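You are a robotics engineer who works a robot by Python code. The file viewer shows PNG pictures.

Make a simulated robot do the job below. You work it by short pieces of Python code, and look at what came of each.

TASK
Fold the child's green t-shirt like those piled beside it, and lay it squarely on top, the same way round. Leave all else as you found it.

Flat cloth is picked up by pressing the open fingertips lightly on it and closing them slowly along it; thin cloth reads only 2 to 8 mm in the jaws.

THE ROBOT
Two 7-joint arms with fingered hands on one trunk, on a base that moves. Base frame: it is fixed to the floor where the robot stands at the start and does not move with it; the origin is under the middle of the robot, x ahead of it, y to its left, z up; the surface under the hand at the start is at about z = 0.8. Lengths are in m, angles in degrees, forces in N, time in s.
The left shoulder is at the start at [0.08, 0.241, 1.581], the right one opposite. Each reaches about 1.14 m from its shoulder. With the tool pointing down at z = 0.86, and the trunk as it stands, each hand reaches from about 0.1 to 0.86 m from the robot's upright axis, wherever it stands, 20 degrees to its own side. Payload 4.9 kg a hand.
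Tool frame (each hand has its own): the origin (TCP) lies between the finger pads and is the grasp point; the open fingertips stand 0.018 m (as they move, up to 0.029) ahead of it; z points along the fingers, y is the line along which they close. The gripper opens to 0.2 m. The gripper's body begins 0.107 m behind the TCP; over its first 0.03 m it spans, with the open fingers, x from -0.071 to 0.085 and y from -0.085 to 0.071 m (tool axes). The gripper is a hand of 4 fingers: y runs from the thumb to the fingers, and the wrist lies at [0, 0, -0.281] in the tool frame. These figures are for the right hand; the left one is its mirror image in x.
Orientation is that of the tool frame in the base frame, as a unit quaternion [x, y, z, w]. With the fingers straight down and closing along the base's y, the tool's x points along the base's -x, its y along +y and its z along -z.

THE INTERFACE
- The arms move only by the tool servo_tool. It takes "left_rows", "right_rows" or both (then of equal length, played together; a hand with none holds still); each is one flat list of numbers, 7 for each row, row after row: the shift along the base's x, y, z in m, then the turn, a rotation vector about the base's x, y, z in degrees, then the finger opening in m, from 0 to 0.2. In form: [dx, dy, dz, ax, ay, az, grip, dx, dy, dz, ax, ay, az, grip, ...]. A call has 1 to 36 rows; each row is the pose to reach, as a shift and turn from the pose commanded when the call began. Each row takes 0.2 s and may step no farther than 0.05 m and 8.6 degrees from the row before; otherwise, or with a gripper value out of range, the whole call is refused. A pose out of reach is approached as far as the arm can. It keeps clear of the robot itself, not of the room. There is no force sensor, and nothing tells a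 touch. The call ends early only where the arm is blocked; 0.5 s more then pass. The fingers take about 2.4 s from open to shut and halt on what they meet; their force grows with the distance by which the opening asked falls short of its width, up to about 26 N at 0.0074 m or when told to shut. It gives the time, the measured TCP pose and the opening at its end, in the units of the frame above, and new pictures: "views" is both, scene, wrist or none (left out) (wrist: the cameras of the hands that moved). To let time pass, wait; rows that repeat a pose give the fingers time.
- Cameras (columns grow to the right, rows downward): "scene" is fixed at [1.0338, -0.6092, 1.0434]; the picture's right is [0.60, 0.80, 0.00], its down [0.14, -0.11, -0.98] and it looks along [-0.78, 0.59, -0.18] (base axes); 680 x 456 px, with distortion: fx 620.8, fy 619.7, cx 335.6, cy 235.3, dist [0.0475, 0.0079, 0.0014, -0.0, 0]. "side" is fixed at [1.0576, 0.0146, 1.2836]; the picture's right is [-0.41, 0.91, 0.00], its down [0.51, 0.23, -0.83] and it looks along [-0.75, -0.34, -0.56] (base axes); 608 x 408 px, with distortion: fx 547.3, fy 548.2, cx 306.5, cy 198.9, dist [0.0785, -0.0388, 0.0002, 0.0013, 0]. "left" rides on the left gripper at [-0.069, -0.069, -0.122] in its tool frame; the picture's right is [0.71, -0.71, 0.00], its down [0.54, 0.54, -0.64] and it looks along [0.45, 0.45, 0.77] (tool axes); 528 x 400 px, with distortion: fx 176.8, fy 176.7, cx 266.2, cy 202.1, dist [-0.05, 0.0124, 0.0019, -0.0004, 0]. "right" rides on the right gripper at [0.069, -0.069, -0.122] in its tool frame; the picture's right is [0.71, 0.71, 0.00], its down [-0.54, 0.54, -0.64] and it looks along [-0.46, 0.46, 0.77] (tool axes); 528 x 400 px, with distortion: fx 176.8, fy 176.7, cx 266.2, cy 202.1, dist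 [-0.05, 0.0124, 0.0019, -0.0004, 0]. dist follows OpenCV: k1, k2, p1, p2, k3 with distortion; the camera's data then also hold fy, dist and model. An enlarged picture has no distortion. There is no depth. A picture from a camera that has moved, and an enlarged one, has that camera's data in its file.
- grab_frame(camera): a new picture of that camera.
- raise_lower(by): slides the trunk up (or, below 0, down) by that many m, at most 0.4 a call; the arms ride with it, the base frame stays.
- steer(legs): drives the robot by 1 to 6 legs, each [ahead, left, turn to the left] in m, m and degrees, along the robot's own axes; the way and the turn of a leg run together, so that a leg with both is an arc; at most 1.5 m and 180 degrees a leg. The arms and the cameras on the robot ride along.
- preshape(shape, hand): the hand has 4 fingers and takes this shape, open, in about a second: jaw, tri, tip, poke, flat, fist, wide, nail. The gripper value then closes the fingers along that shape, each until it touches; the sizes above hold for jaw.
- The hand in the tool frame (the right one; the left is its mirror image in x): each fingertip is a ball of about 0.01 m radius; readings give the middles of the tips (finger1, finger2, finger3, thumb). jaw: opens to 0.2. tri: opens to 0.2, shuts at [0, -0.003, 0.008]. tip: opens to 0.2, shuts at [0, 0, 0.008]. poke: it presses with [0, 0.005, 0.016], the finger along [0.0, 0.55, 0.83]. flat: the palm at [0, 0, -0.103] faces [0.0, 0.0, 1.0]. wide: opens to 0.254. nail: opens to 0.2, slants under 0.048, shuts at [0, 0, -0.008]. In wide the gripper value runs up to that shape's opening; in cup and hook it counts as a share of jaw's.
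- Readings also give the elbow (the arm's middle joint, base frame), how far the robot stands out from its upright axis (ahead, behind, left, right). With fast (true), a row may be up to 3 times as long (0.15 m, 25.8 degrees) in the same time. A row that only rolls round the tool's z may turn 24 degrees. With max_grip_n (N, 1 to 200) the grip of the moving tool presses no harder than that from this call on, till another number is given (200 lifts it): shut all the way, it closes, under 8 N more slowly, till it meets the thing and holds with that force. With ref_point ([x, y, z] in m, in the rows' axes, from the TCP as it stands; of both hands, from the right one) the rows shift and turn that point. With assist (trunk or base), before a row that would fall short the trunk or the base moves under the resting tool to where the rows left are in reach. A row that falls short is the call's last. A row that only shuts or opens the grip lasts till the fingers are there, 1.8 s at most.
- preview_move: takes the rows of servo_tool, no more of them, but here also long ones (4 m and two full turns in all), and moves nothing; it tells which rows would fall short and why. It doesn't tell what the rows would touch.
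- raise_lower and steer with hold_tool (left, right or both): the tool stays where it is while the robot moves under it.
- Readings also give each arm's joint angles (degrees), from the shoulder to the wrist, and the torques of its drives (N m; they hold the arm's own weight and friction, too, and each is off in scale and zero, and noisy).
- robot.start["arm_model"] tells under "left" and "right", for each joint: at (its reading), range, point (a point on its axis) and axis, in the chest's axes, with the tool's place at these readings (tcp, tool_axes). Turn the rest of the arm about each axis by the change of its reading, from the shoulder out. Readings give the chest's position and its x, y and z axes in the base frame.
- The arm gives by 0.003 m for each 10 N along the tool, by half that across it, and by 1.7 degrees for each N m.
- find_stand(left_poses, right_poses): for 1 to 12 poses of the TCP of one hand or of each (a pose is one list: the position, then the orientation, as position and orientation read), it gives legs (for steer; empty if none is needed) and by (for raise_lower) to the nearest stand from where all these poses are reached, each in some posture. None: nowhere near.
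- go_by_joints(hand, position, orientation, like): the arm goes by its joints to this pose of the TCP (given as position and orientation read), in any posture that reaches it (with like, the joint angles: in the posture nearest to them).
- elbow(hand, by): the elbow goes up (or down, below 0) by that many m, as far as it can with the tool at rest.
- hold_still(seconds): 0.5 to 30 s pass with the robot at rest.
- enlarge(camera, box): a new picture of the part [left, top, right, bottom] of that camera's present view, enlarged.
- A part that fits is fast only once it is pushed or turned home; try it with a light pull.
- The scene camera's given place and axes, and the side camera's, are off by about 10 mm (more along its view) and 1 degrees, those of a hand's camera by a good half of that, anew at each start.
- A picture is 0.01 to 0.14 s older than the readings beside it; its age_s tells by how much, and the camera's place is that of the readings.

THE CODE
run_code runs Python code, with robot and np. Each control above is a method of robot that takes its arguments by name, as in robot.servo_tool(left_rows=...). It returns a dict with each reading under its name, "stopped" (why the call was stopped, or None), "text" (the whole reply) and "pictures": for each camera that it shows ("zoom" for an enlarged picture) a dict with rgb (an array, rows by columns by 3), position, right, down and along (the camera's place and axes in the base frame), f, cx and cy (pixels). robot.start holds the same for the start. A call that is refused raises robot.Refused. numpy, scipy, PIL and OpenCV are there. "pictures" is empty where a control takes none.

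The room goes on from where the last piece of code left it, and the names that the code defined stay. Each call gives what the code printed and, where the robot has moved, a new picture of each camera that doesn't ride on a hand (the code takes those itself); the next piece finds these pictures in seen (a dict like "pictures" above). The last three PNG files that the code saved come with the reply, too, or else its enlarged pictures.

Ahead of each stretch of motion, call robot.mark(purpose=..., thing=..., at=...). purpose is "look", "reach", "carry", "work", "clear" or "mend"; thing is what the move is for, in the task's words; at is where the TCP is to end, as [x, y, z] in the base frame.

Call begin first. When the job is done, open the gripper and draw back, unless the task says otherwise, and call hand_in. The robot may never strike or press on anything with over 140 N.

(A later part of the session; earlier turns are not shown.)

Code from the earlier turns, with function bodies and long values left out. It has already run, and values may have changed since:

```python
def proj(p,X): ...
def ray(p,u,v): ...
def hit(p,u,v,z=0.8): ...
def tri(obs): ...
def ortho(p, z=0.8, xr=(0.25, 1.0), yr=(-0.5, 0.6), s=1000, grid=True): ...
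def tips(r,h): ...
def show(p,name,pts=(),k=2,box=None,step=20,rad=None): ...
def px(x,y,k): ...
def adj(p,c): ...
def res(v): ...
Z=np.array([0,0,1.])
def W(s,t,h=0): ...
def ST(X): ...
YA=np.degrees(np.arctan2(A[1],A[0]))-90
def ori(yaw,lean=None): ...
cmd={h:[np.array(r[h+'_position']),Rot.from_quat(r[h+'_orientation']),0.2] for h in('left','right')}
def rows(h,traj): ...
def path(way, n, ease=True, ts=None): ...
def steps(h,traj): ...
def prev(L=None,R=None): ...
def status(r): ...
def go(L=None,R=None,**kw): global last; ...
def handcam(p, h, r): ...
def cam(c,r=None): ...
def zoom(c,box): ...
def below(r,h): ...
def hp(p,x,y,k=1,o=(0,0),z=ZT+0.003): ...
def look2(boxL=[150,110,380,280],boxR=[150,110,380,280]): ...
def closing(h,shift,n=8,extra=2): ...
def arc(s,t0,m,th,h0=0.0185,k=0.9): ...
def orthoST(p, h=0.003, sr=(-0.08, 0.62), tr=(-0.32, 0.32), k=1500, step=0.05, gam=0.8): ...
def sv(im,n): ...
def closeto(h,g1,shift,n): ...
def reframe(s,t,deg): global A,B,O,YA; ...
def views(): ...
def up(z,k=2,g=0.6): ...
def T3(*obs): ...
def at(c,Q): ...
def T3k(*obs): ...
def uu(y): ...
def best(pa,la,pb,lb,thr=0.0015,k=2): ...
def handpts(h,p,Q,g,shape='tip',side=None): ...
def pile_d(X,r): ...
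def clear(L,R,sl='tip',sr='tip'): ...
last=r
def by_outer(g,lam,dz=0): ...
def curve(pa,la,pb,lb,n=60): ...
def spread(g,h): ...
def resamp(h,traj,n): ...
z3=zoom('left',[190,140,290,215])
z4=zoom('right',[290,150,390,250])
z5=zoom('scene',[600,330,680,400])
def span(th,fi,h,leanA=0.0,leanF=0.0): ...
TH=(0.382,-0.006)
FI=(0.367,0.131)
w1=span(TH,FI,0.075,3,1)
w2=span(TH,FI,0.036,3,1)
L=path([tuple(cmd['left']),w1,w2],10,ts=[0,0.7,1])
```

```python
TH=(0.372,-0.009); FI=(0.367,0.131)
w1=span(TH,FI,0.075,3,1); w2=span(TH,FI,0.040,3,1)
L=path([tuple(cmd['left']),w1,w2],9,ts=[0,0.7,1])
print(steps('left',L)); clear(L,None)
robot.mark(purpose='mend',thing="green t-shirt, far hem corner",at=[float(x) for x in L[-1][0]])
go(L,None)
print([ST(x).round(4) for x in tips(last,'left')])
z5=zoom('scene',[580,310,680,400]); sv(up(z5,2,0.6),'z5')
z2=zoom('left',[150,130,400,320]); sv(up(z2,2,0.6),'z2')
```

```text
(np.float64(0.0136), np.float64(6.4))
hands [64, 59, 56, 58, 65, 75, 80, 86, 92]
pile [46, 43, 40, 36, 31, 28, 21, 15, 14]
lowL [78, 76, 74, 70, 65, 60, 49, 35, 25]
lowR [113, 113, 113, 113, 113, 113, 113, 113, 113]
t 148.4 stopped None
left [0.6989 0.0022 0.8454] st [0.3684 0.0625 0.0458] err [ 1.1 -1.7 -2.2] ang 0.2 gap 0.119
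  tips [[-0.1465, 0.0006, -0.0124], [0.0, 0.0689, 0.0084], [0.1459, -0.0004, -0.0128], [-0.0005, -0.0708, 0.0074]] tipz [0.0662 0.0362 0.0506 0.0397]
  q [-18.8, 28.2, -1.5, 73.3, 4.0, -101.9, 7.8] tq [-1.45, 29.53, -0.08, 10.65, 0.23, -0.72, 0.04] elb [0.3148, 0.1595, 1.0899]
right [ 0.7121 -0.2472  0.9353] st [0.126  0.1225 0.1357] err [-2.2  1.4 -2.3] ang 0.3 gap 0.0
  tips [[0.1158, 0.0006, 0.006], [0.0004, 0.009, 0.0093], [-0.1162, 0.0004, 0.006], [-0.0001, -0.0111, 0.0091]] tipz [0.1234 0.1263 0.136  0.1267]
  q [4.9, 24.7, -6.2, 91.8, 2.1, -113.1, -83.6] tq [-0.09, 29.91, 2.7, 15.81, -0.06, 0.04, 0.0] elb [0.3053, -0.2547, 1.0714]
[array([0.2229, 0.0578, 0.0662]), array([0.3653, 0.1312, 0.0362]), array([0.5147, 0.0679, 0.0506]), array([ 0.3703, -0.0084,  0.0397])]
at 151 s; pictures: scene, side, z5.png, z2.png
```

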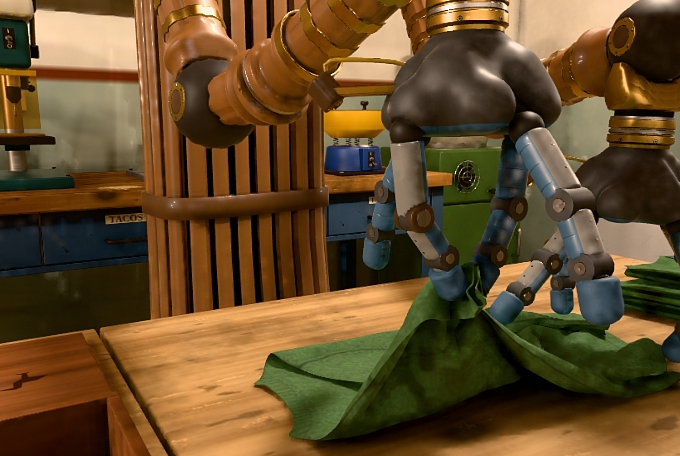

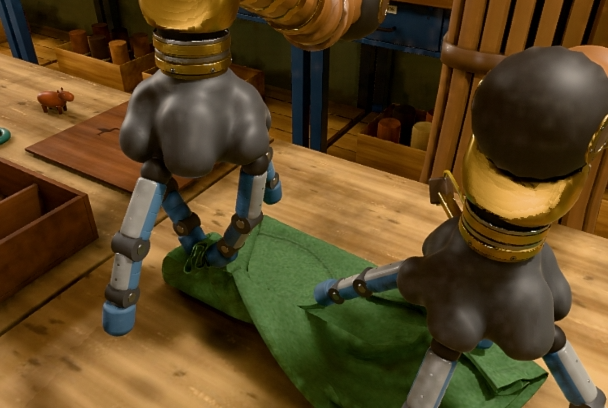

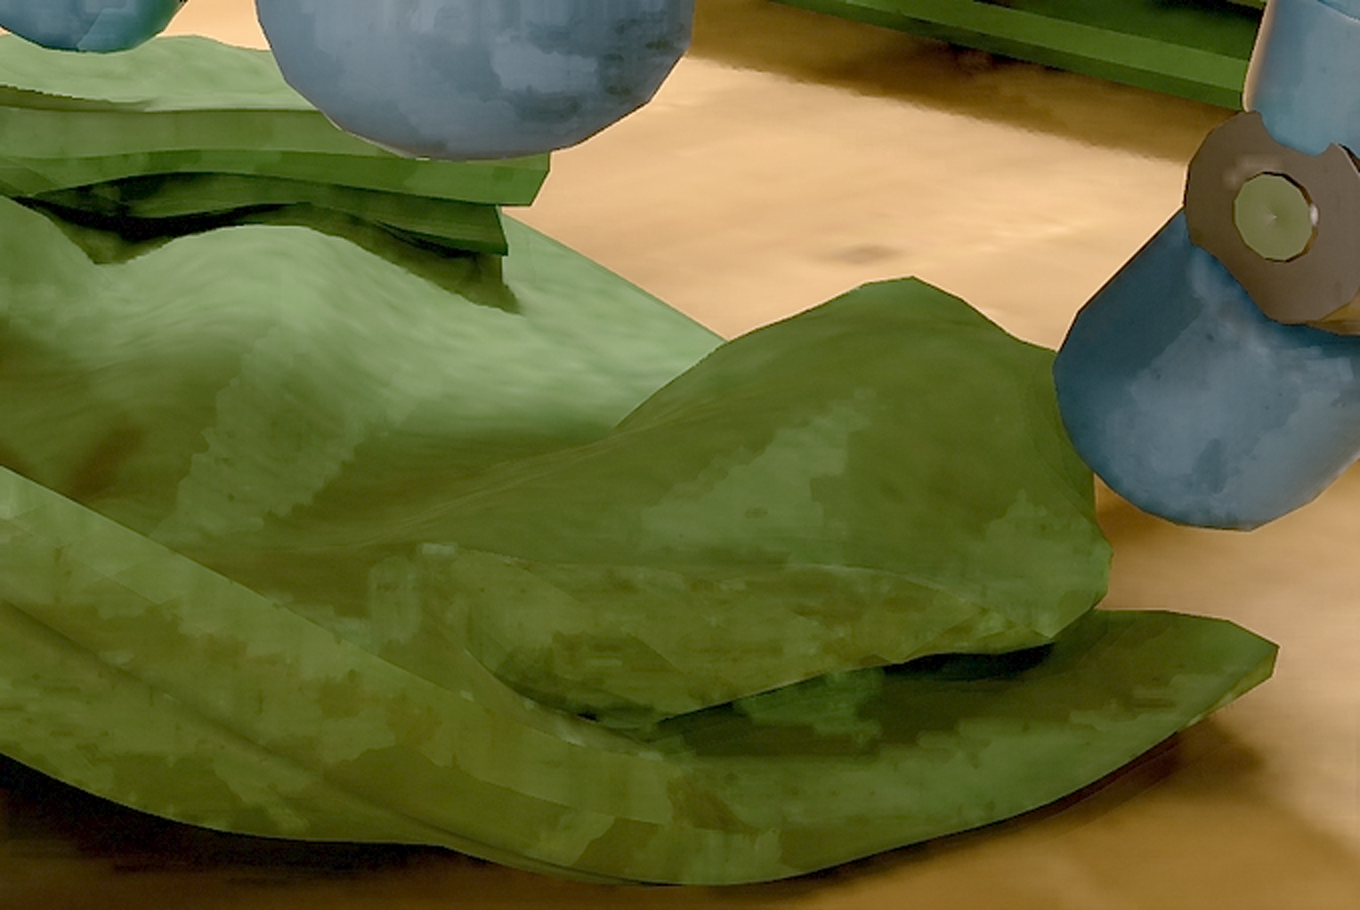

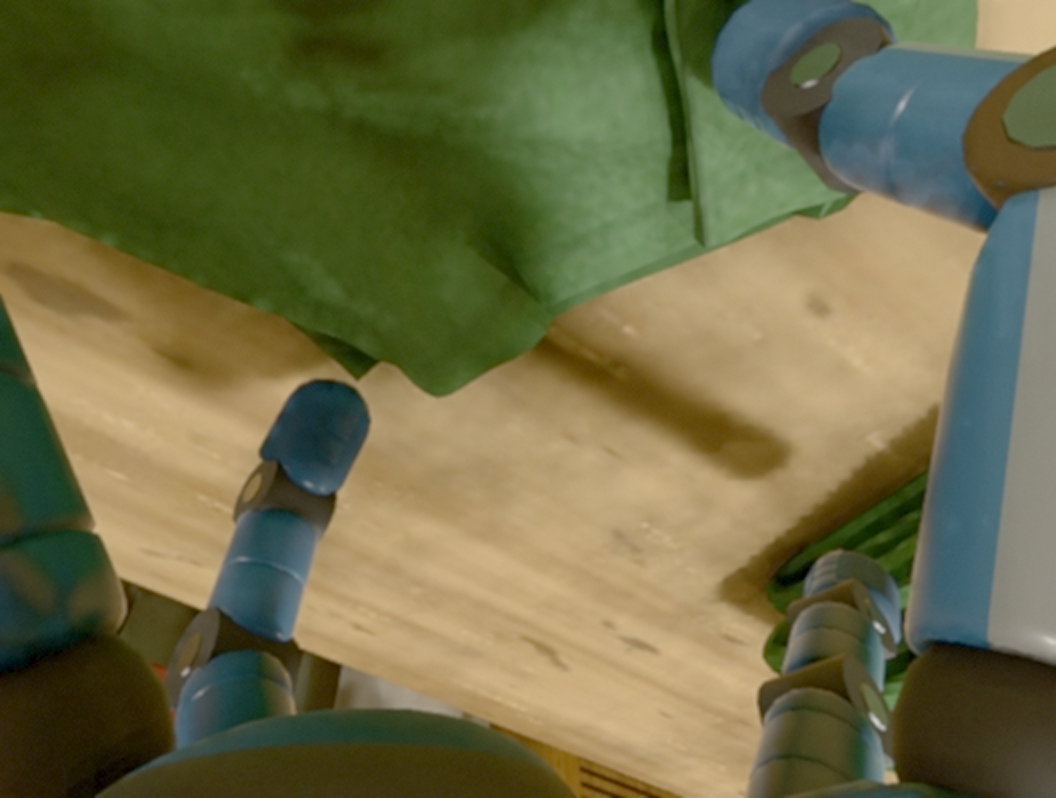

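```python
w1=span(TH,(0.366,0.135),0.024,3,1); w2=span(TH,(0.365,0.131),0.0108,3,1)
L=path([tuple(cmd['left']),w1,w2],4,ts=[0,0.5,1])
print(steps('left',L), ST(L[-1][0])); clear(L,None)
go(L,None)
print([ST(x).round(4) for x in tips(last,'left')])
z5=zoom('scene',[580,320,680,410]); sv(up(z5,2,0.6),'z5')
z2=zoom('left',[150,130,400,320]); sv(up(z2,2,0.6),'z2')
```

```text
(np.float64(0.0092), np.float64(0.3)) [0.36891117 0.06116029 0.01878782]
hands [95, 100, 105, 109]
pile [15, 16, 16, 16]
lowL [18, 9, 1, -4]
lowR [113, 113, 113, 113]
t 153.0 stopped None
left [0.7013 0.002  0.8195] st [0.3687 0.0649 0.0199] err [ 3.6 -1.   1.1] ang 0.2 gap 0.1024
  tips [[-0.138, -0.0004, -0.0059], [0.0001, 0.0573, 0.0059], [0.1381, -0.0005, -0.0057], [-0.0003, -0.0608, 0.0072]] tipz [0.033  0.013  0.0184 0.0138]
  q [-18.7, 28.5, -1.6, 69.2, 4.0, -98.1, 7.1] tq [-0.78, 24.08, -0.12, 7.18, 0.09, -0.42, -0.01] elb [0.3188, 0.1599, 1.0911]
right [ 0.7116 -0.2472  0.9355] st [0.1259 0.122  0.1359] err [-2.7  1.4 -2.1] ang 0.3 gap 0.0
  tips [[0.1158, 0.0006, 0.006], [0.0004, 0.009, 0.0093], [-0.1162, 0.0004, 0.006], [-0.0001, -0.0111, 0.0091]] tipz [0.1236 0.1265 0.1362 0.1269]
  q [4.9, 24.7, -6.2, 91.6, 2.1, -113.0, -83.6] tq [-0.12, 30.36, 2.27, 15.37, -0.15, 0.11, 0.0] elb [0.3053, -0.2547, 1.0714]
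[array([0.2313, 0.0582, 0.033 ]), array([0.3657, 0.122 , 0.013 ]), array([0.5067, 0.071 , 0.0184]), array([0.3709, 0.004 , 0.0138])]
at 155 s; pictures: scene, side, z5.png, z2.png
```

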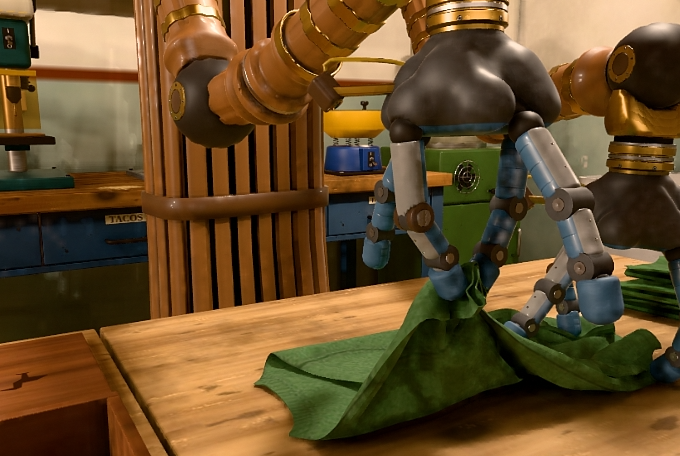

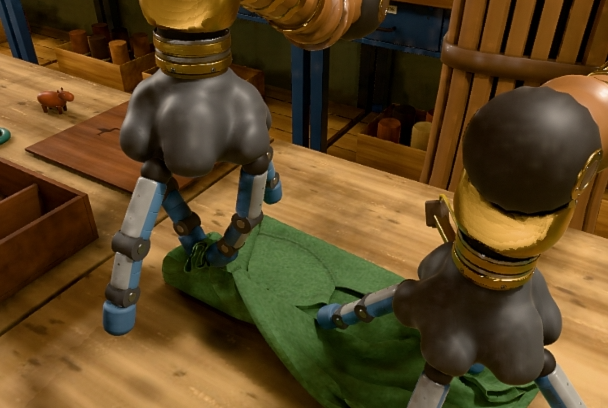

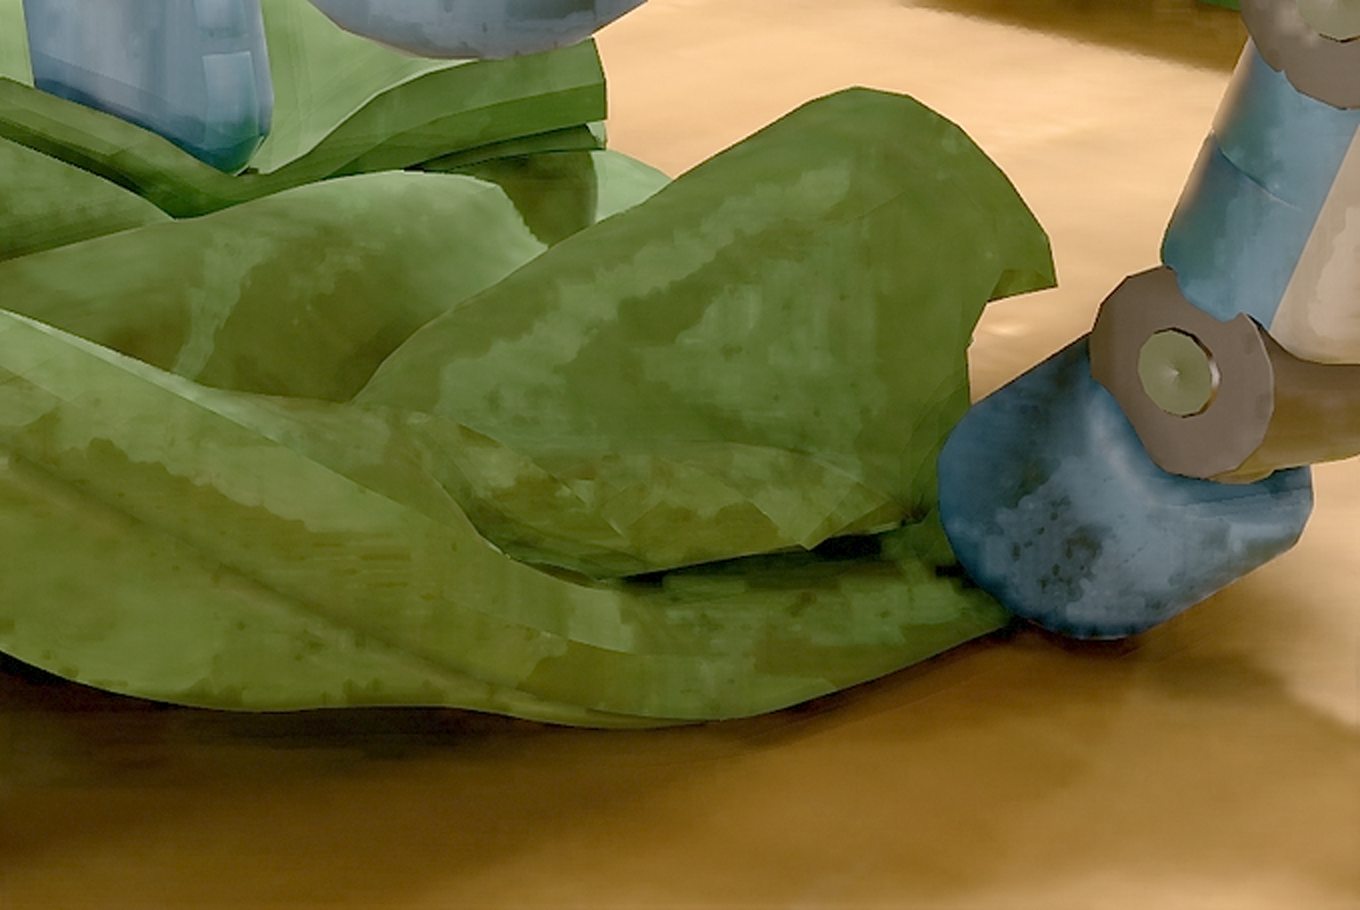

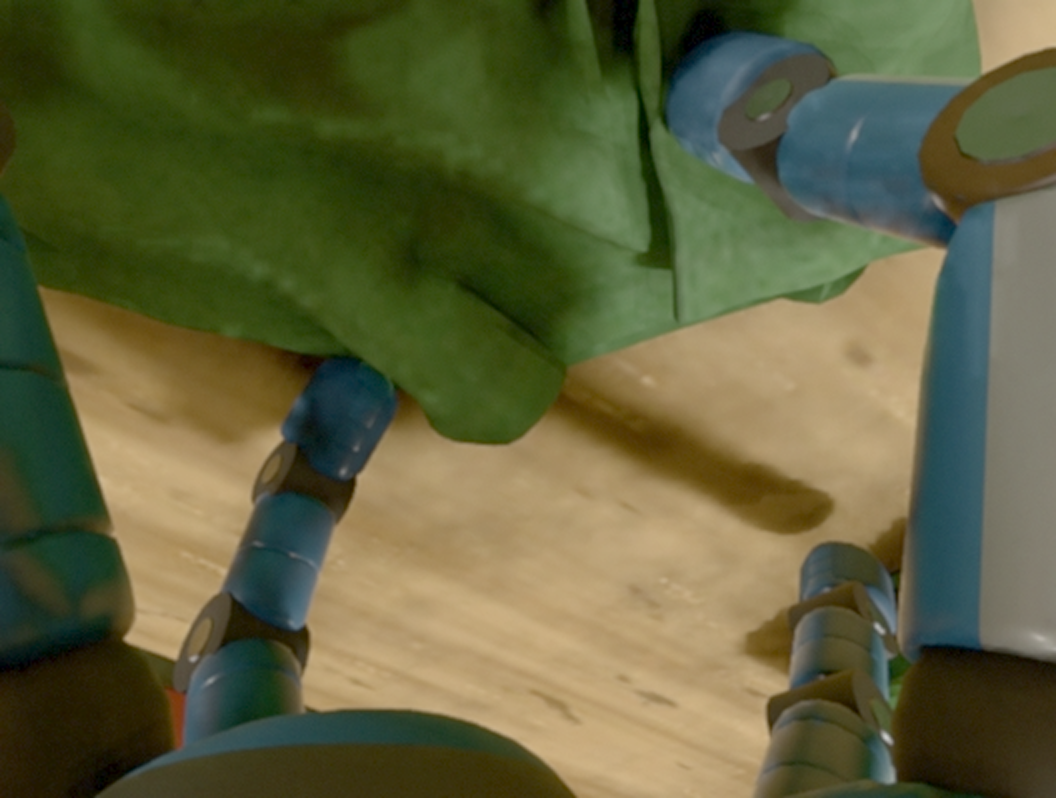

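```python
wE=span((0.372,-0.009),(0.373,0.209),0.0108,2.5,1)
L=path([tuple(cmd['left']),wE],12,ease=False)
pr,Qr,gr=cmd['right']
R=path([(pr,Qr,0),(W(0.130,0.175,0.10),Qr,0),(W(0.137,0.215,0.062),ori(YA+6),0)],12)
print(steps('left',L),steps('right',R)); clear(L,R)
robot.mark(purpose='mend',thing="green t-shirt, far hem corner",at=[float(x) for x in L[-1][0]])
go(L[:6],R[:6])
print([ST(x).round(4) for x in tips(last,'left')])
z2=zoom('left',[130,100,420,320]); sv(up(z2,2,0.6),'z2')
```

```text
(np.float64(0.0033), np.float64(0.3)) (np.float64(0.0122), np.float64(0.6))
hands [108, 106, 105, 104, 100, 94, 90, 86, 82, 80, 78, 77]
pile [16, 16, 17, 17, 17, 18, 18, 18, 18, 19, 19, 19]
lowL [-4, -5, -5, -5, -5, -5, -5, -5, -5, -5, -5, -5]
lowR [110, 105, 100, 93, 86, 78, 71, 64, 57, 50, 44, 40]
t 157.6 stopped None
left [ 0.7199 -0.0012  0.8199] st [0.369  0.0838 0.0203] err [ 2.7 -2.4  1.5] ang 0.2 gap 0.1638
  tips [[-0.1472, 0.0008, -0.014], [0.0013, 0.1016, 0.0066], [0.1445, -0.0001, -0.0111], [-0.0003, -0.0962, 0.0076]] tipz [0.0416 0.0122 0.0242 0.0141]
  q [-18.7, 31.1, -1.5, 65.1, 3.7, -96.4, 8.0] tq [-1.39, 27.27, -0.28, 8.21, 0.19, -0.74, 0.09] elb [0.3337, 0.1535, 1.1029]
right [ 0.7588 -0.2523  0.8982] st [0.1298 0.1694 0.0986] err [-2.8  0.8 -3.8] ang 0.1 gap 0.0
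  tips [[0.1158, 0.0006, 0.006], [0.0004, 0.009, 0.0093], [-0.1162, 0.0004, 0.006], [-0.0001, -0.0111, 0.0091]] tipz [0.0868 0.0892 0.0984 0.0896]
  q [3.5, 29.3, -4.3, 79.2, 1.5, -105.4, -84.5] tq [-0.43, 32.14, 1.64, 16.19, -0.16, 0.11, 0.08] elb [0.3354, -0.2502, 1.0909]
[array([0.2227, 0.0813, 0.0416]), array([0.3675, 0.1853, 0.0122]), array([0.5139, 0.0873, 0.0242]), array([ 0.3707, -0.0125,  0.0141])]
at 159 s; pictures: scene, side, z2.png
```

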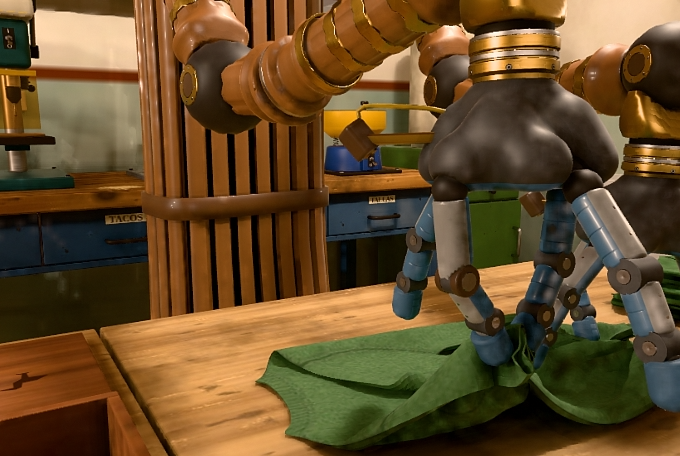

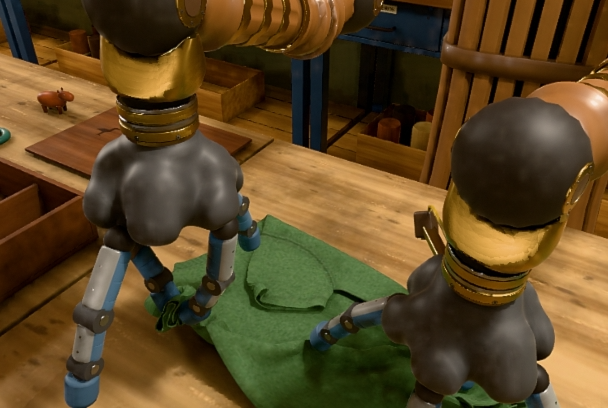

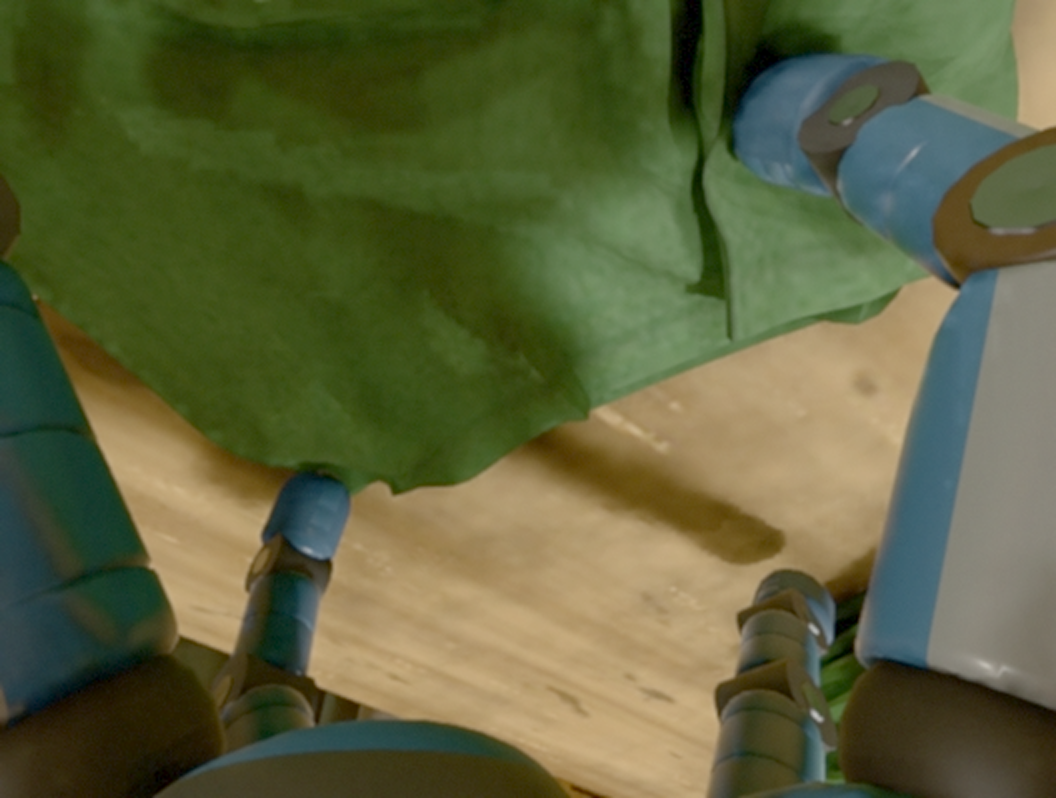

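```python
go(L[6:],R[6:])
print([ST(x).round(4) for x in tips(last,'left')])
z2=zoom('left',[130,100,420,320]); sv(up(z2,2,0.6),'z2')
cl=cam('left'); sv(orthoST(cl,sr=(0.1,0.62),tr=(-0.12,0.30)),'o2')
cr=cam('right'); sv(orthoST(cr,sr=(-0.05,0.55),tr=(-0.12,0.30)),'o3')
```

```text
t 163.6 stopped None
left [ 0.7368 -0.0021  0.8182] st [0.3713 0.1005 0.0186] err [ 0.1 -1.6 -0.2] ang 0.3 gap 0.1543
  tips [[-0.1461, 0.0, -0.0135], [-0.0002, 0.0958, 0.0058], [0.1458, -0.0003, -0.0146], [-0.0003, -0.094, 0.0071]] tipz [0.0387 0.0115 0.0266 0.0129]
  q [-18.6, 33.8, -1.2, 60.7, 3.4, -94.5, 9.1] tq [-1.79, 29.91, 0.04, 9.18, 0.31, -0.71, 0.06] elb [0.3498, 0.1503, 1.1095]
right [ 0.8047 -0.2523  0.8586] st [0.1384 0.2144 0.059 ] err [-0.3  1.5 -3. ] ang 0.4 gap 0.0
  tips [[0.1158, 0.0006, 0.006], [0.0004, 0.009, 0.0093], [-0.1162, 0.0004, 0.006], [-0.0001, -0.0111, 0.0091]] tipz [0.0525 0.0497 0.0535 0.0499]
  q [3.0, 37.3, -4.2, 60.3, 2.3, -97.1, -84.7] tq [0.06, 35.77, 1.9, 16.71, -0.15, -0.11, -0.06] elb [0.3828, -0.2529, 1.1304]
[array([0.226 , 0.101 , 0.0387]), array([0.371 , 0.1963, 0.0115]), array([0.5176, 0.1002, 0.0266]), array([0.3706, 0.0065, 0.0129])]
at 165 s; pictures: scene, side, z2.png, o2.png, o3.png
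```

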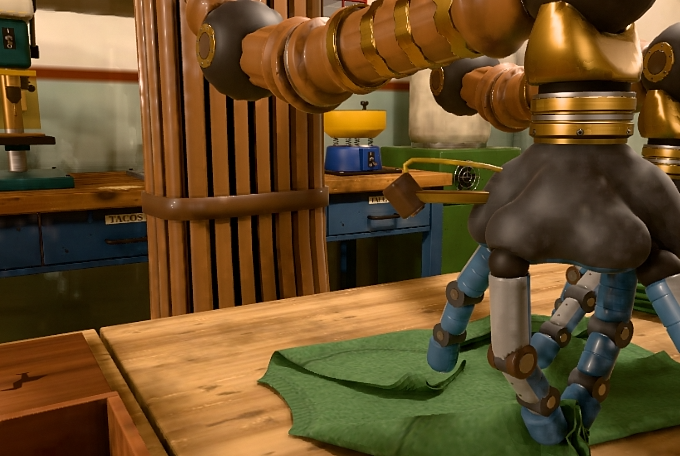

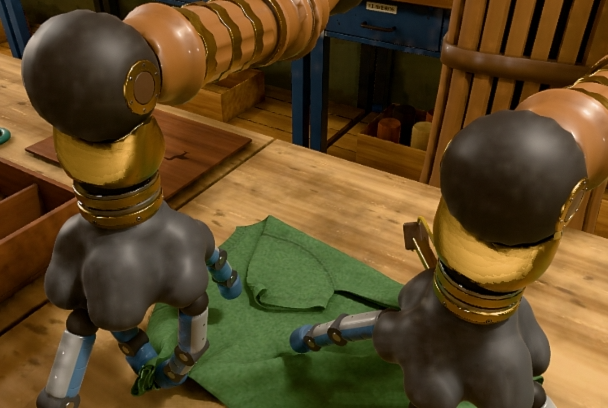

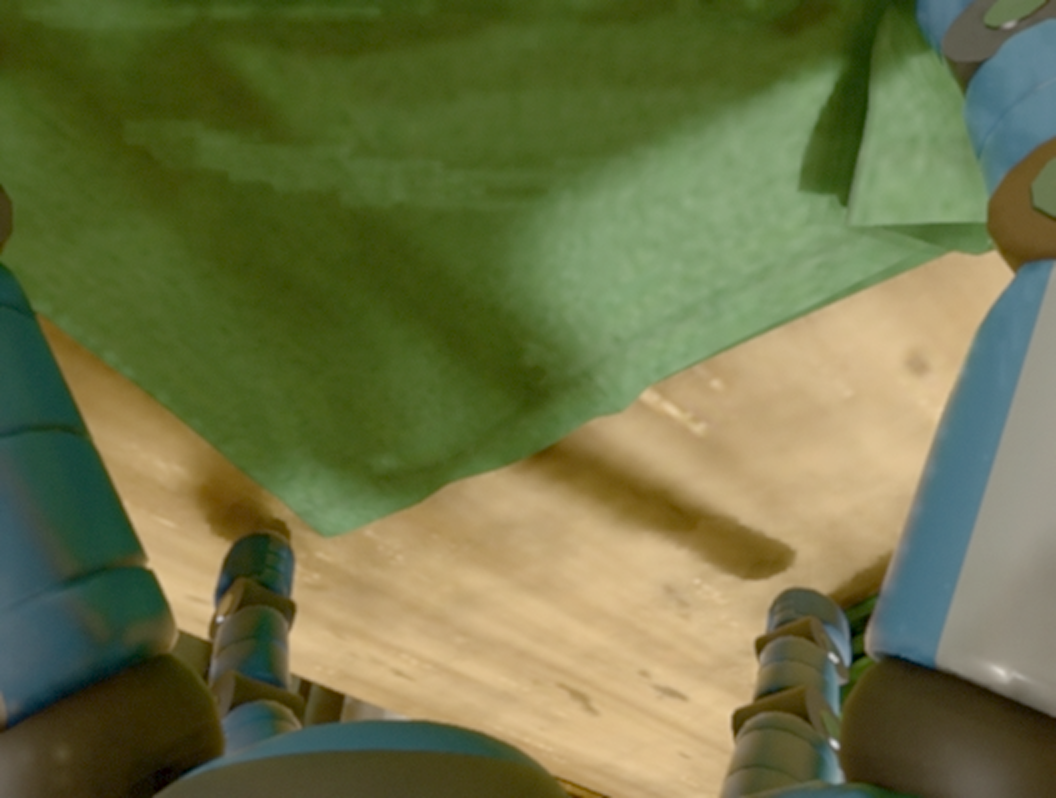

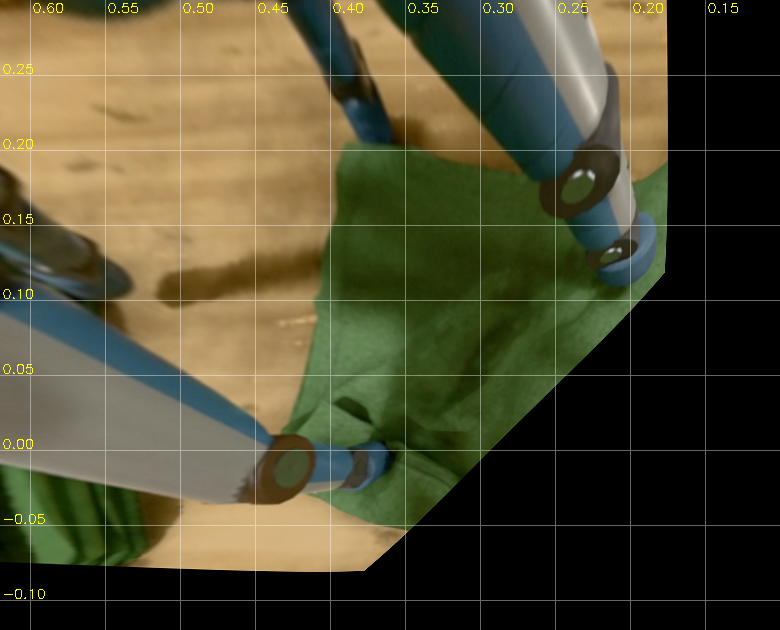

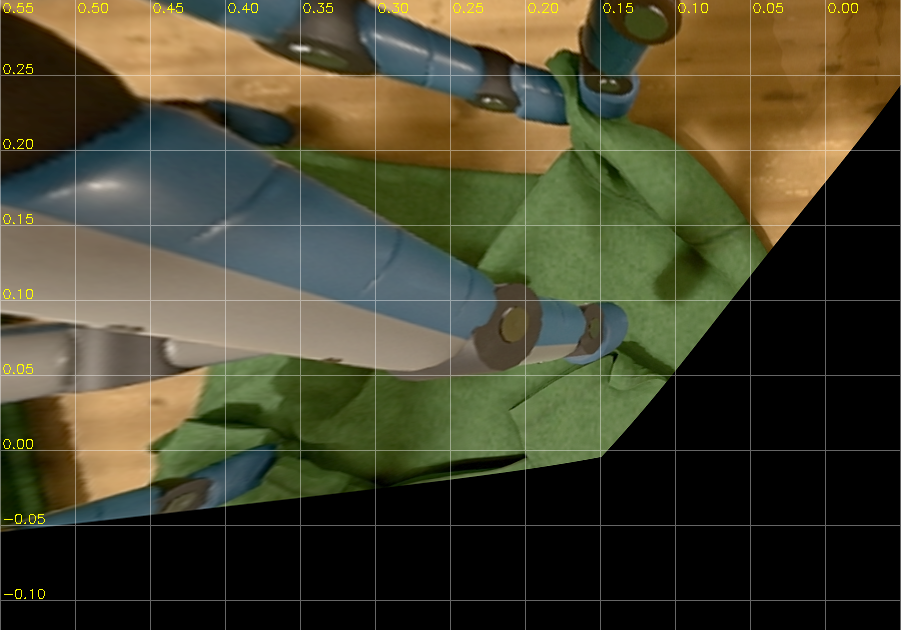

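```python
p,Q,g=cmd['left']
L=path([(p,Q,g),(p+0.03*Z,Q,g),(W(0.368,0.135,0.10),ori(YA-125),0.15),(W(0.365,0.17,0.125),ori(YA-178),0.075)],16,ts=[0,0.17,0.55,1])
print(steps('left',L)); clear(L,None); prev(L)
```

```text
(np.float64(0.014), np.float64(9.0))
hands [75, 75, 75, 75, 78, 83, 91, 100, 91, 84, 80, 77, 75, 75, 76, 78]
pile [19, 19, 19, 22, 31, 48, 73, 101, 115, 117, 121, 126, 131, 136, 141, 145]
lowL [2, 10, 20, 30, 42, 53, 64, 73, 80, 86, 91, 96, 99, 101, 102, 103]
lowR [40, 40, 40, 40, 40, 40, 40, 40, 40, 40, 40, 40, 40, 40, 40, 40]
every row is in reach
left fingertips at the last pose, as now bent (base frame): [[0.661, 0.0, 0.936], [0.788, -0.13, 0.914], [0.95, -0.045, 0.936], [0.822, 0.084, 0.914]]
at 165 s; pictures: scene, side
```

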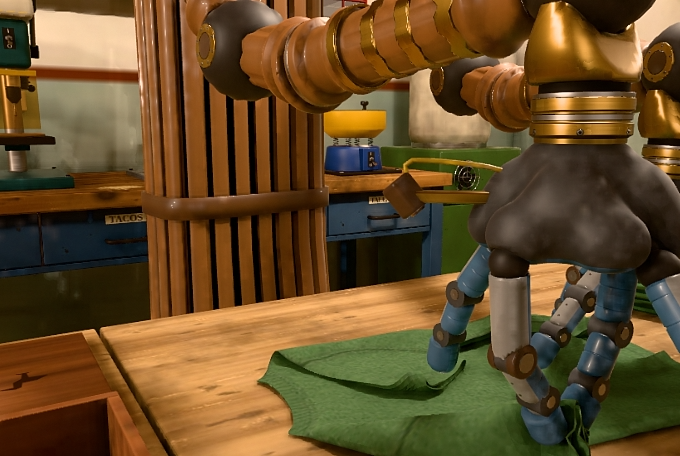

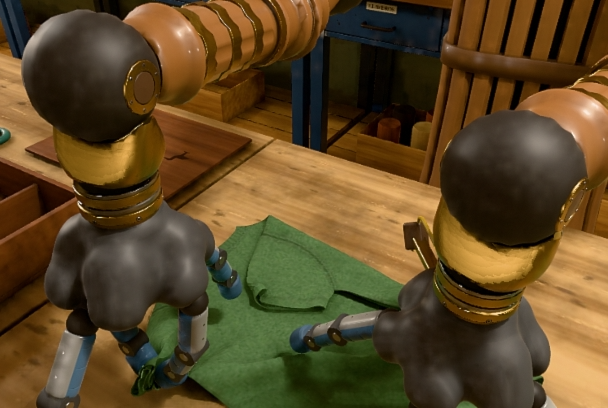

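```python
L=path([(p,Q,g),(p+0.03*Z,Q,g),(W(0.368,0.135,0.10),ori(YA-125),0.15),(W(0.365,0.17,0.125),ori(YA-178),0.075)],17,ts=[0,0.15,0.48,1])
print(steps('left',L))
robot.mark(purpose='reach',thing="green t-shirt, far seam at the hem",at=[float(x) for x in L[-1][0]])
go(L,None)
cl=cam('left'); sv(up(cl,2,0.7),'z2'); sv(orthoST(cl,sr=(0.0,0.62),tr=(-0.14,0.30)),'o2')
sd=cam('side'); sv(orthoST(sd,sr=(-0.08,0.55),tr=(-0.16,0.28)),'o1')
```

```text
(np.float64(0.0149), np.float64(7.8))
t 168.9 stopped None
left [ 0.8043 -0.0225  0.9216] st [0.364  0.1707 0.122 ] err [ 0.5 -1.1 -3. ] ang 0.2 gap 0.0728
  tips [[-0.1454, -0.0004, -0.0119], [0.0002, 0.0437, 0.0068], [0.1447, -0.0003, -0.011], [-0.0004, -0.0449, 0.0066]] tipz [0.1342 0.1151 0.1327 0.1155]
  q [-11.7, 47.4, -19.2, 52.7, 13.9, -98.2, -72.0] tq [-1.66, 37.09, 2.9, 10.36, 0.06, -0.71, 0.07] elb [0.4253, 0.1532, 1.1866]
right [ 0.8045 -0.2525  0.8583] st [0.1382 0.2143 0.0587] err [-0.5  1.3 -3.3] ang 0.4 gap 0.0
  tips [[0.1158, 0.0006, 0.006], [0.0004, 0.009, 0.0093], [-0.1162, 0.0004, 0.006], [-0.0001, -0.0111, 0.0091]] tipz [0.0522 0.0494 0.0532 0.0496]
  q [3.1, 37.1, -4.2, 60.8, 2.3, -97.2, -84.7] tq [0.1, 37.0, 1.75, 16.06, -0.04, 0.02, -0.07] elb [0.38, -0.2545, 1.1279]
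at 169 s; pictures: scene, side, z2.png, o2.png, o1.png
```

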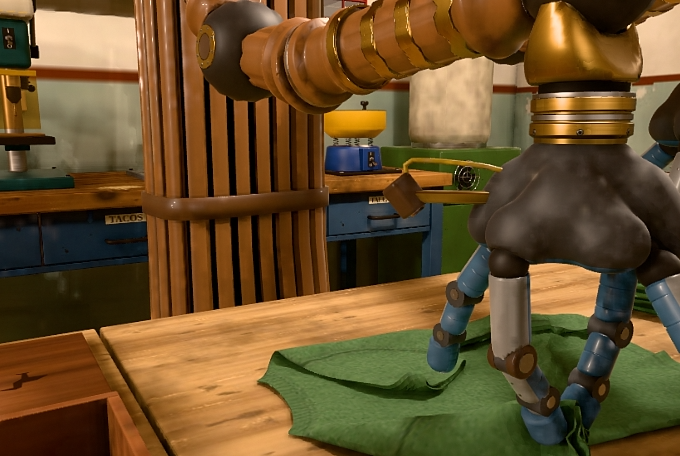

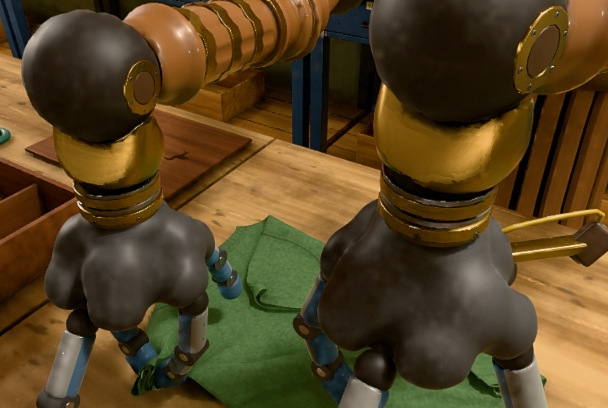

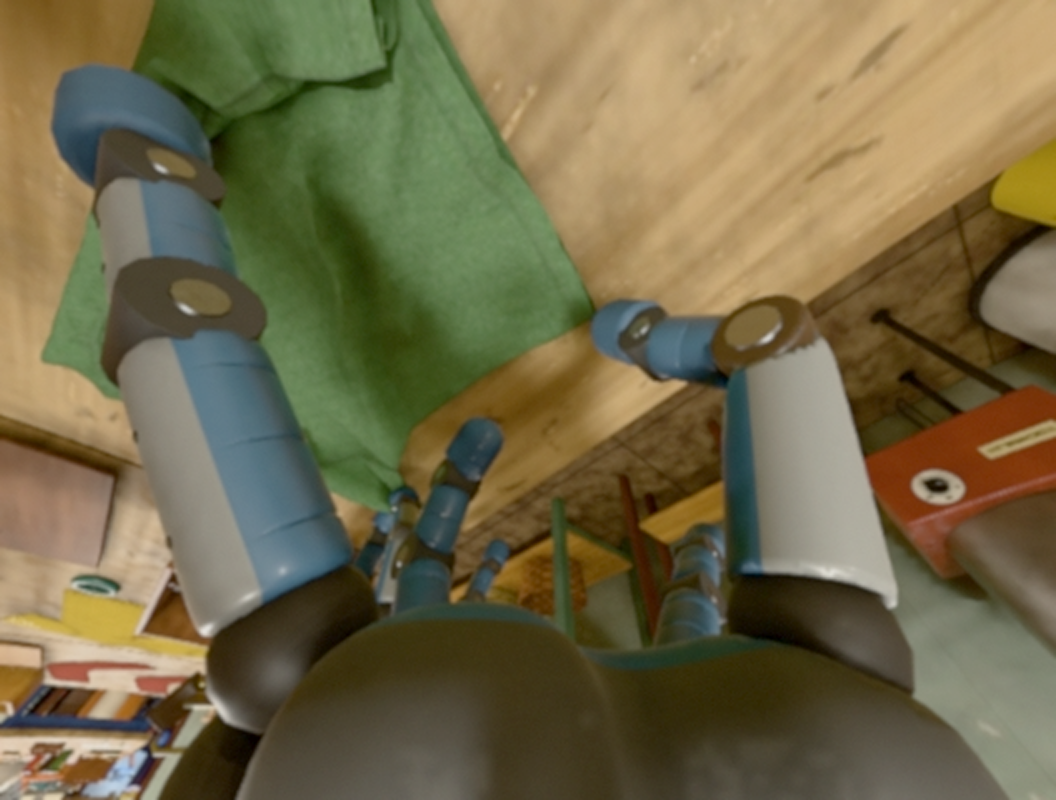

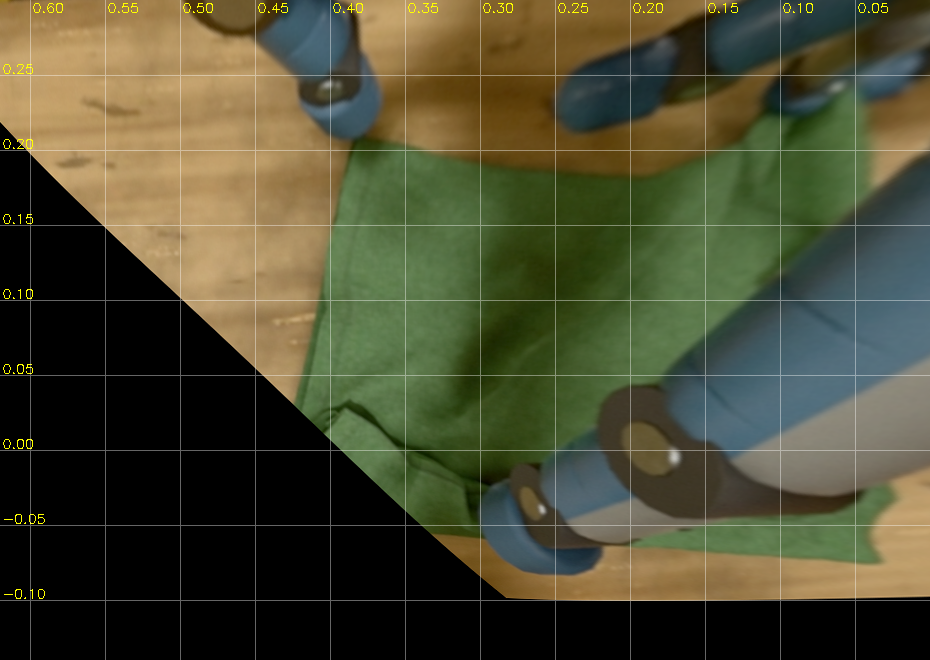

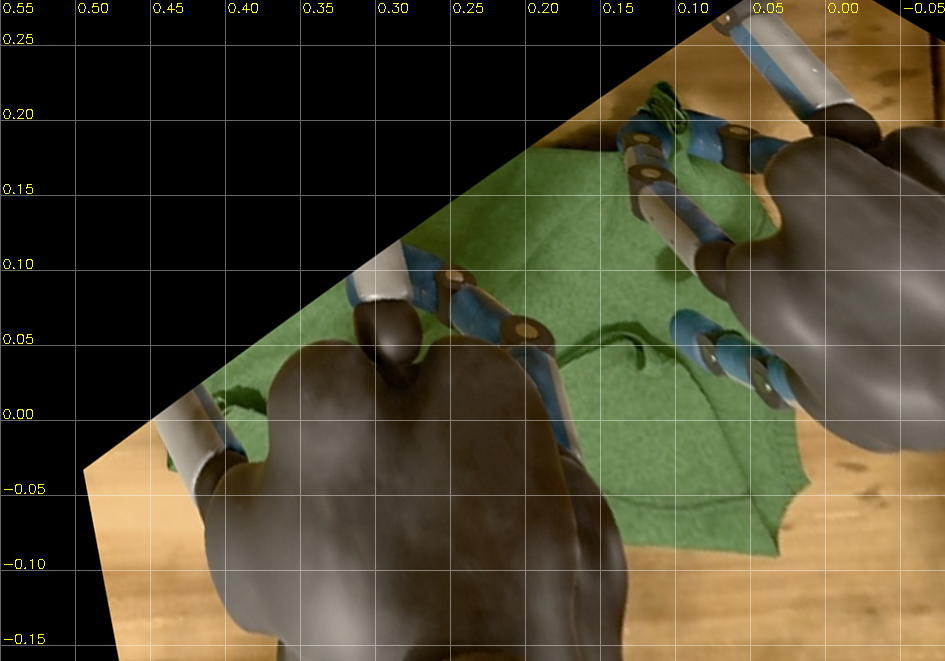

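```python
z3=zoom('left',[70,0,250,100]); sv(up(z3,2,0.6),'z3')
z4=zoom('side',[440,300,608,408]); sv(up(z4,2,0.6),'z4')
z5=zoom('scene',[470,290,680,400]); sv(up(z5,2,0.6),'z5')
```

```text
at 169 s; pictures: z3.png, z4.png, z5.png
```

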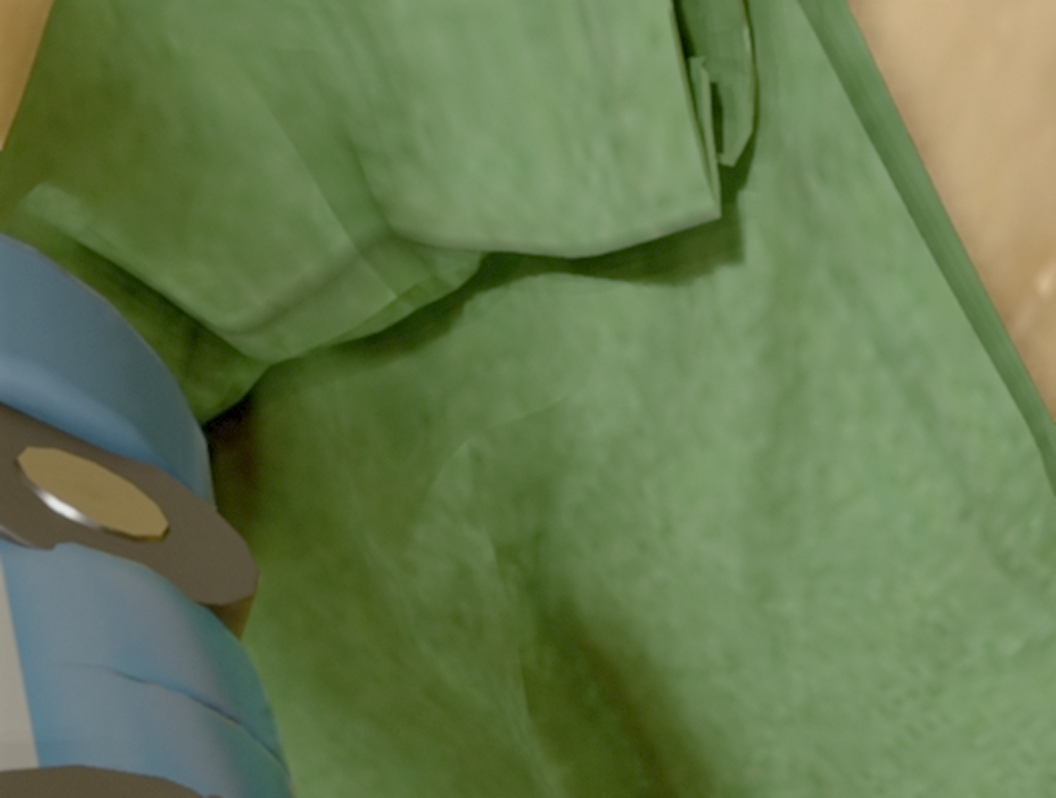

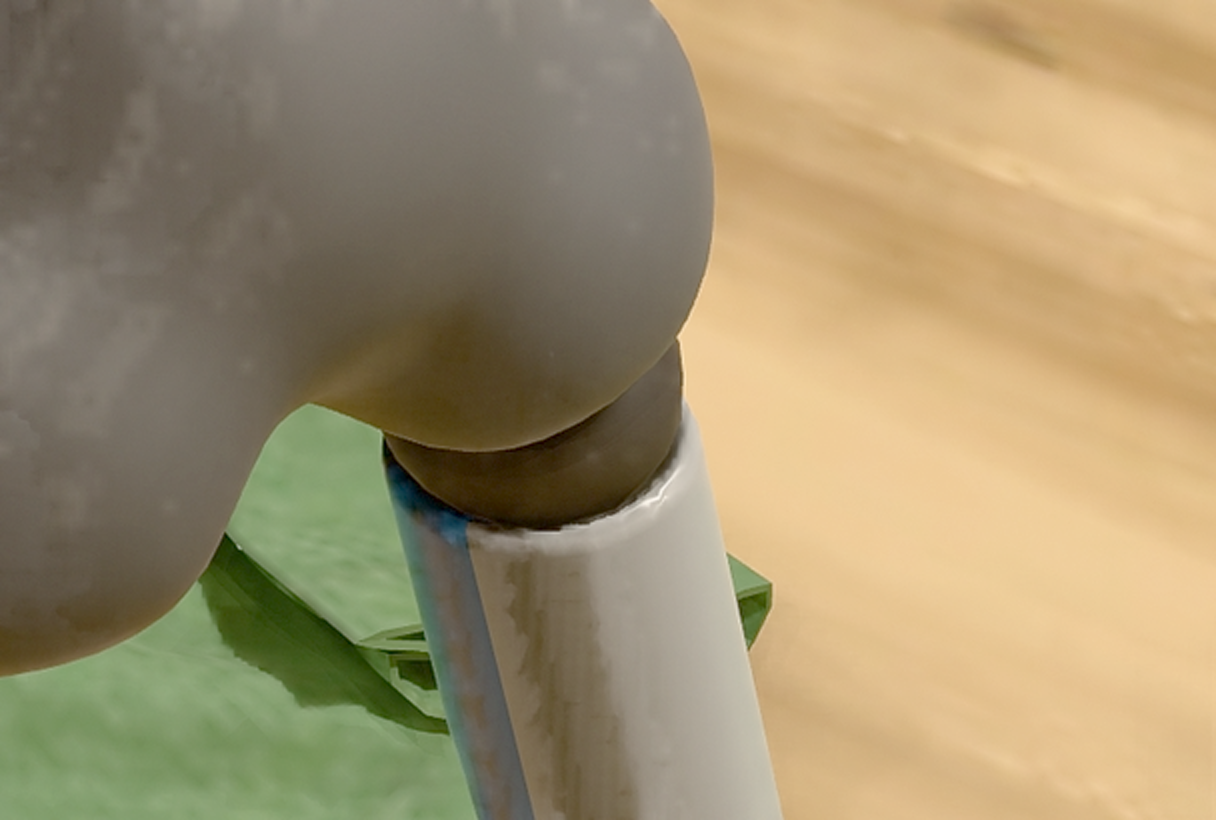

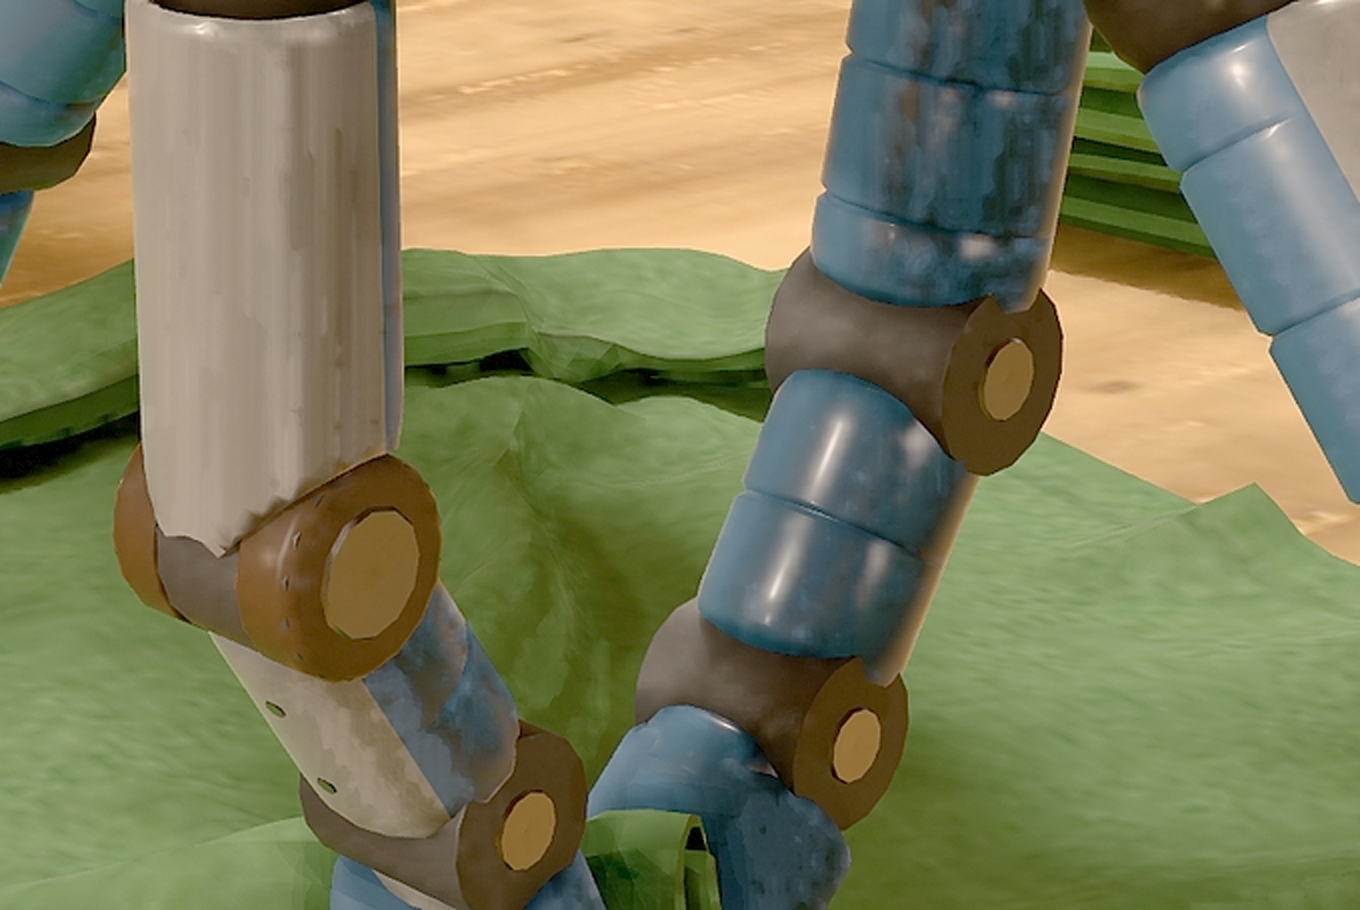

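```python
TH=(0.374,0.192); FI=(0.286,0.1745)
w1=span(TH,FI,0.04); w2=span(TH,FI,0.0102)
print(w2[2], ST(w2[0]))
L=path([tuple(cmd['left']),w1,w2],8,ts=[0,0.6,1])
print(steps('left',L)); clear(L,None)
robot.mark(purpose='reach',thing="green t-shirt, far seam at the hem",at=[float(x) for x in L[-1][0]])
go(L,None)
print([ST(x).round(4) for x in tips(last,'left')])
z2=zoom('left',[150,110,400,300]); sv(up(z2,2,0.6),'z2')
```

```text
0.0697231854093467 [0.33    0.18325 0.0182 ]
(np.float64(0.0215), np.float64(3.4))
hands [73, 64, 54, 49, 51, 55, 57, 58]
pile [147, 152, 160, 164, 162, 155, 151, 148]
lowL [90, 72, 54, 36, 21, 9, 1, -4]
lowR [40, 40, 40, 40, 40, 40, 40, 40]
t 171.0 stopped None
left [ 0.8144 -0.0598  0.8272] st [0.3293 0.1876 0.0276] err [ 4.2 -1.5  9.4] ang 0.4 gap 0.0708
  tips [[-0.1454, -0.0004, -0.0119], [-0.0002, 0.0452, 0.0077], [0.1447, -0.0003, -0.011], [0.0004, -0.0455, 0.0085]] tipz [0.0402 0.0197 0.0379 0.0193]
  q [-19.7, 59.1, -20.0, 15.7, 17.4, -73.9, -87.1] tq [-1.26, 39.23, 0.93, 8.97, 0.02, -0.75, 0.08] elb [0.456, 0.094, 1.2637]
right [ 0.8046 -0.2528  0.8582] st [0.1379 0.2144 0.0586] err [-0.4  1.  -3.4] ang 0.4 gap 0.0
  tips [[0.1158, 0.0006, 0.006], [0.0004, 0.009, 0.0093], [-0.1162, 0.0004, 0.006], [-0.0001, -0.0111, 0.0091]] tipz [0.0521 0.0493 0.0531 0.0495]
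  q [3.1, 37.1, -4.2, 60.8, 2.3, -97.3, -84.7] tq [-0.62, 37.1, 2.05, 16.15, 0.0, -0.1, -0.08] elb [0.38, -0.2545, 1.1279]
[array([0.3583, 0.0452, 0.0402]), array([0.2851, 0.1785, 0.0197]), array([0.301 , 0.3296, 0.0379]), array([0.3739, 0.197 , 0.0193])]
at 171 s; pictures: scene, side, z2.png
```

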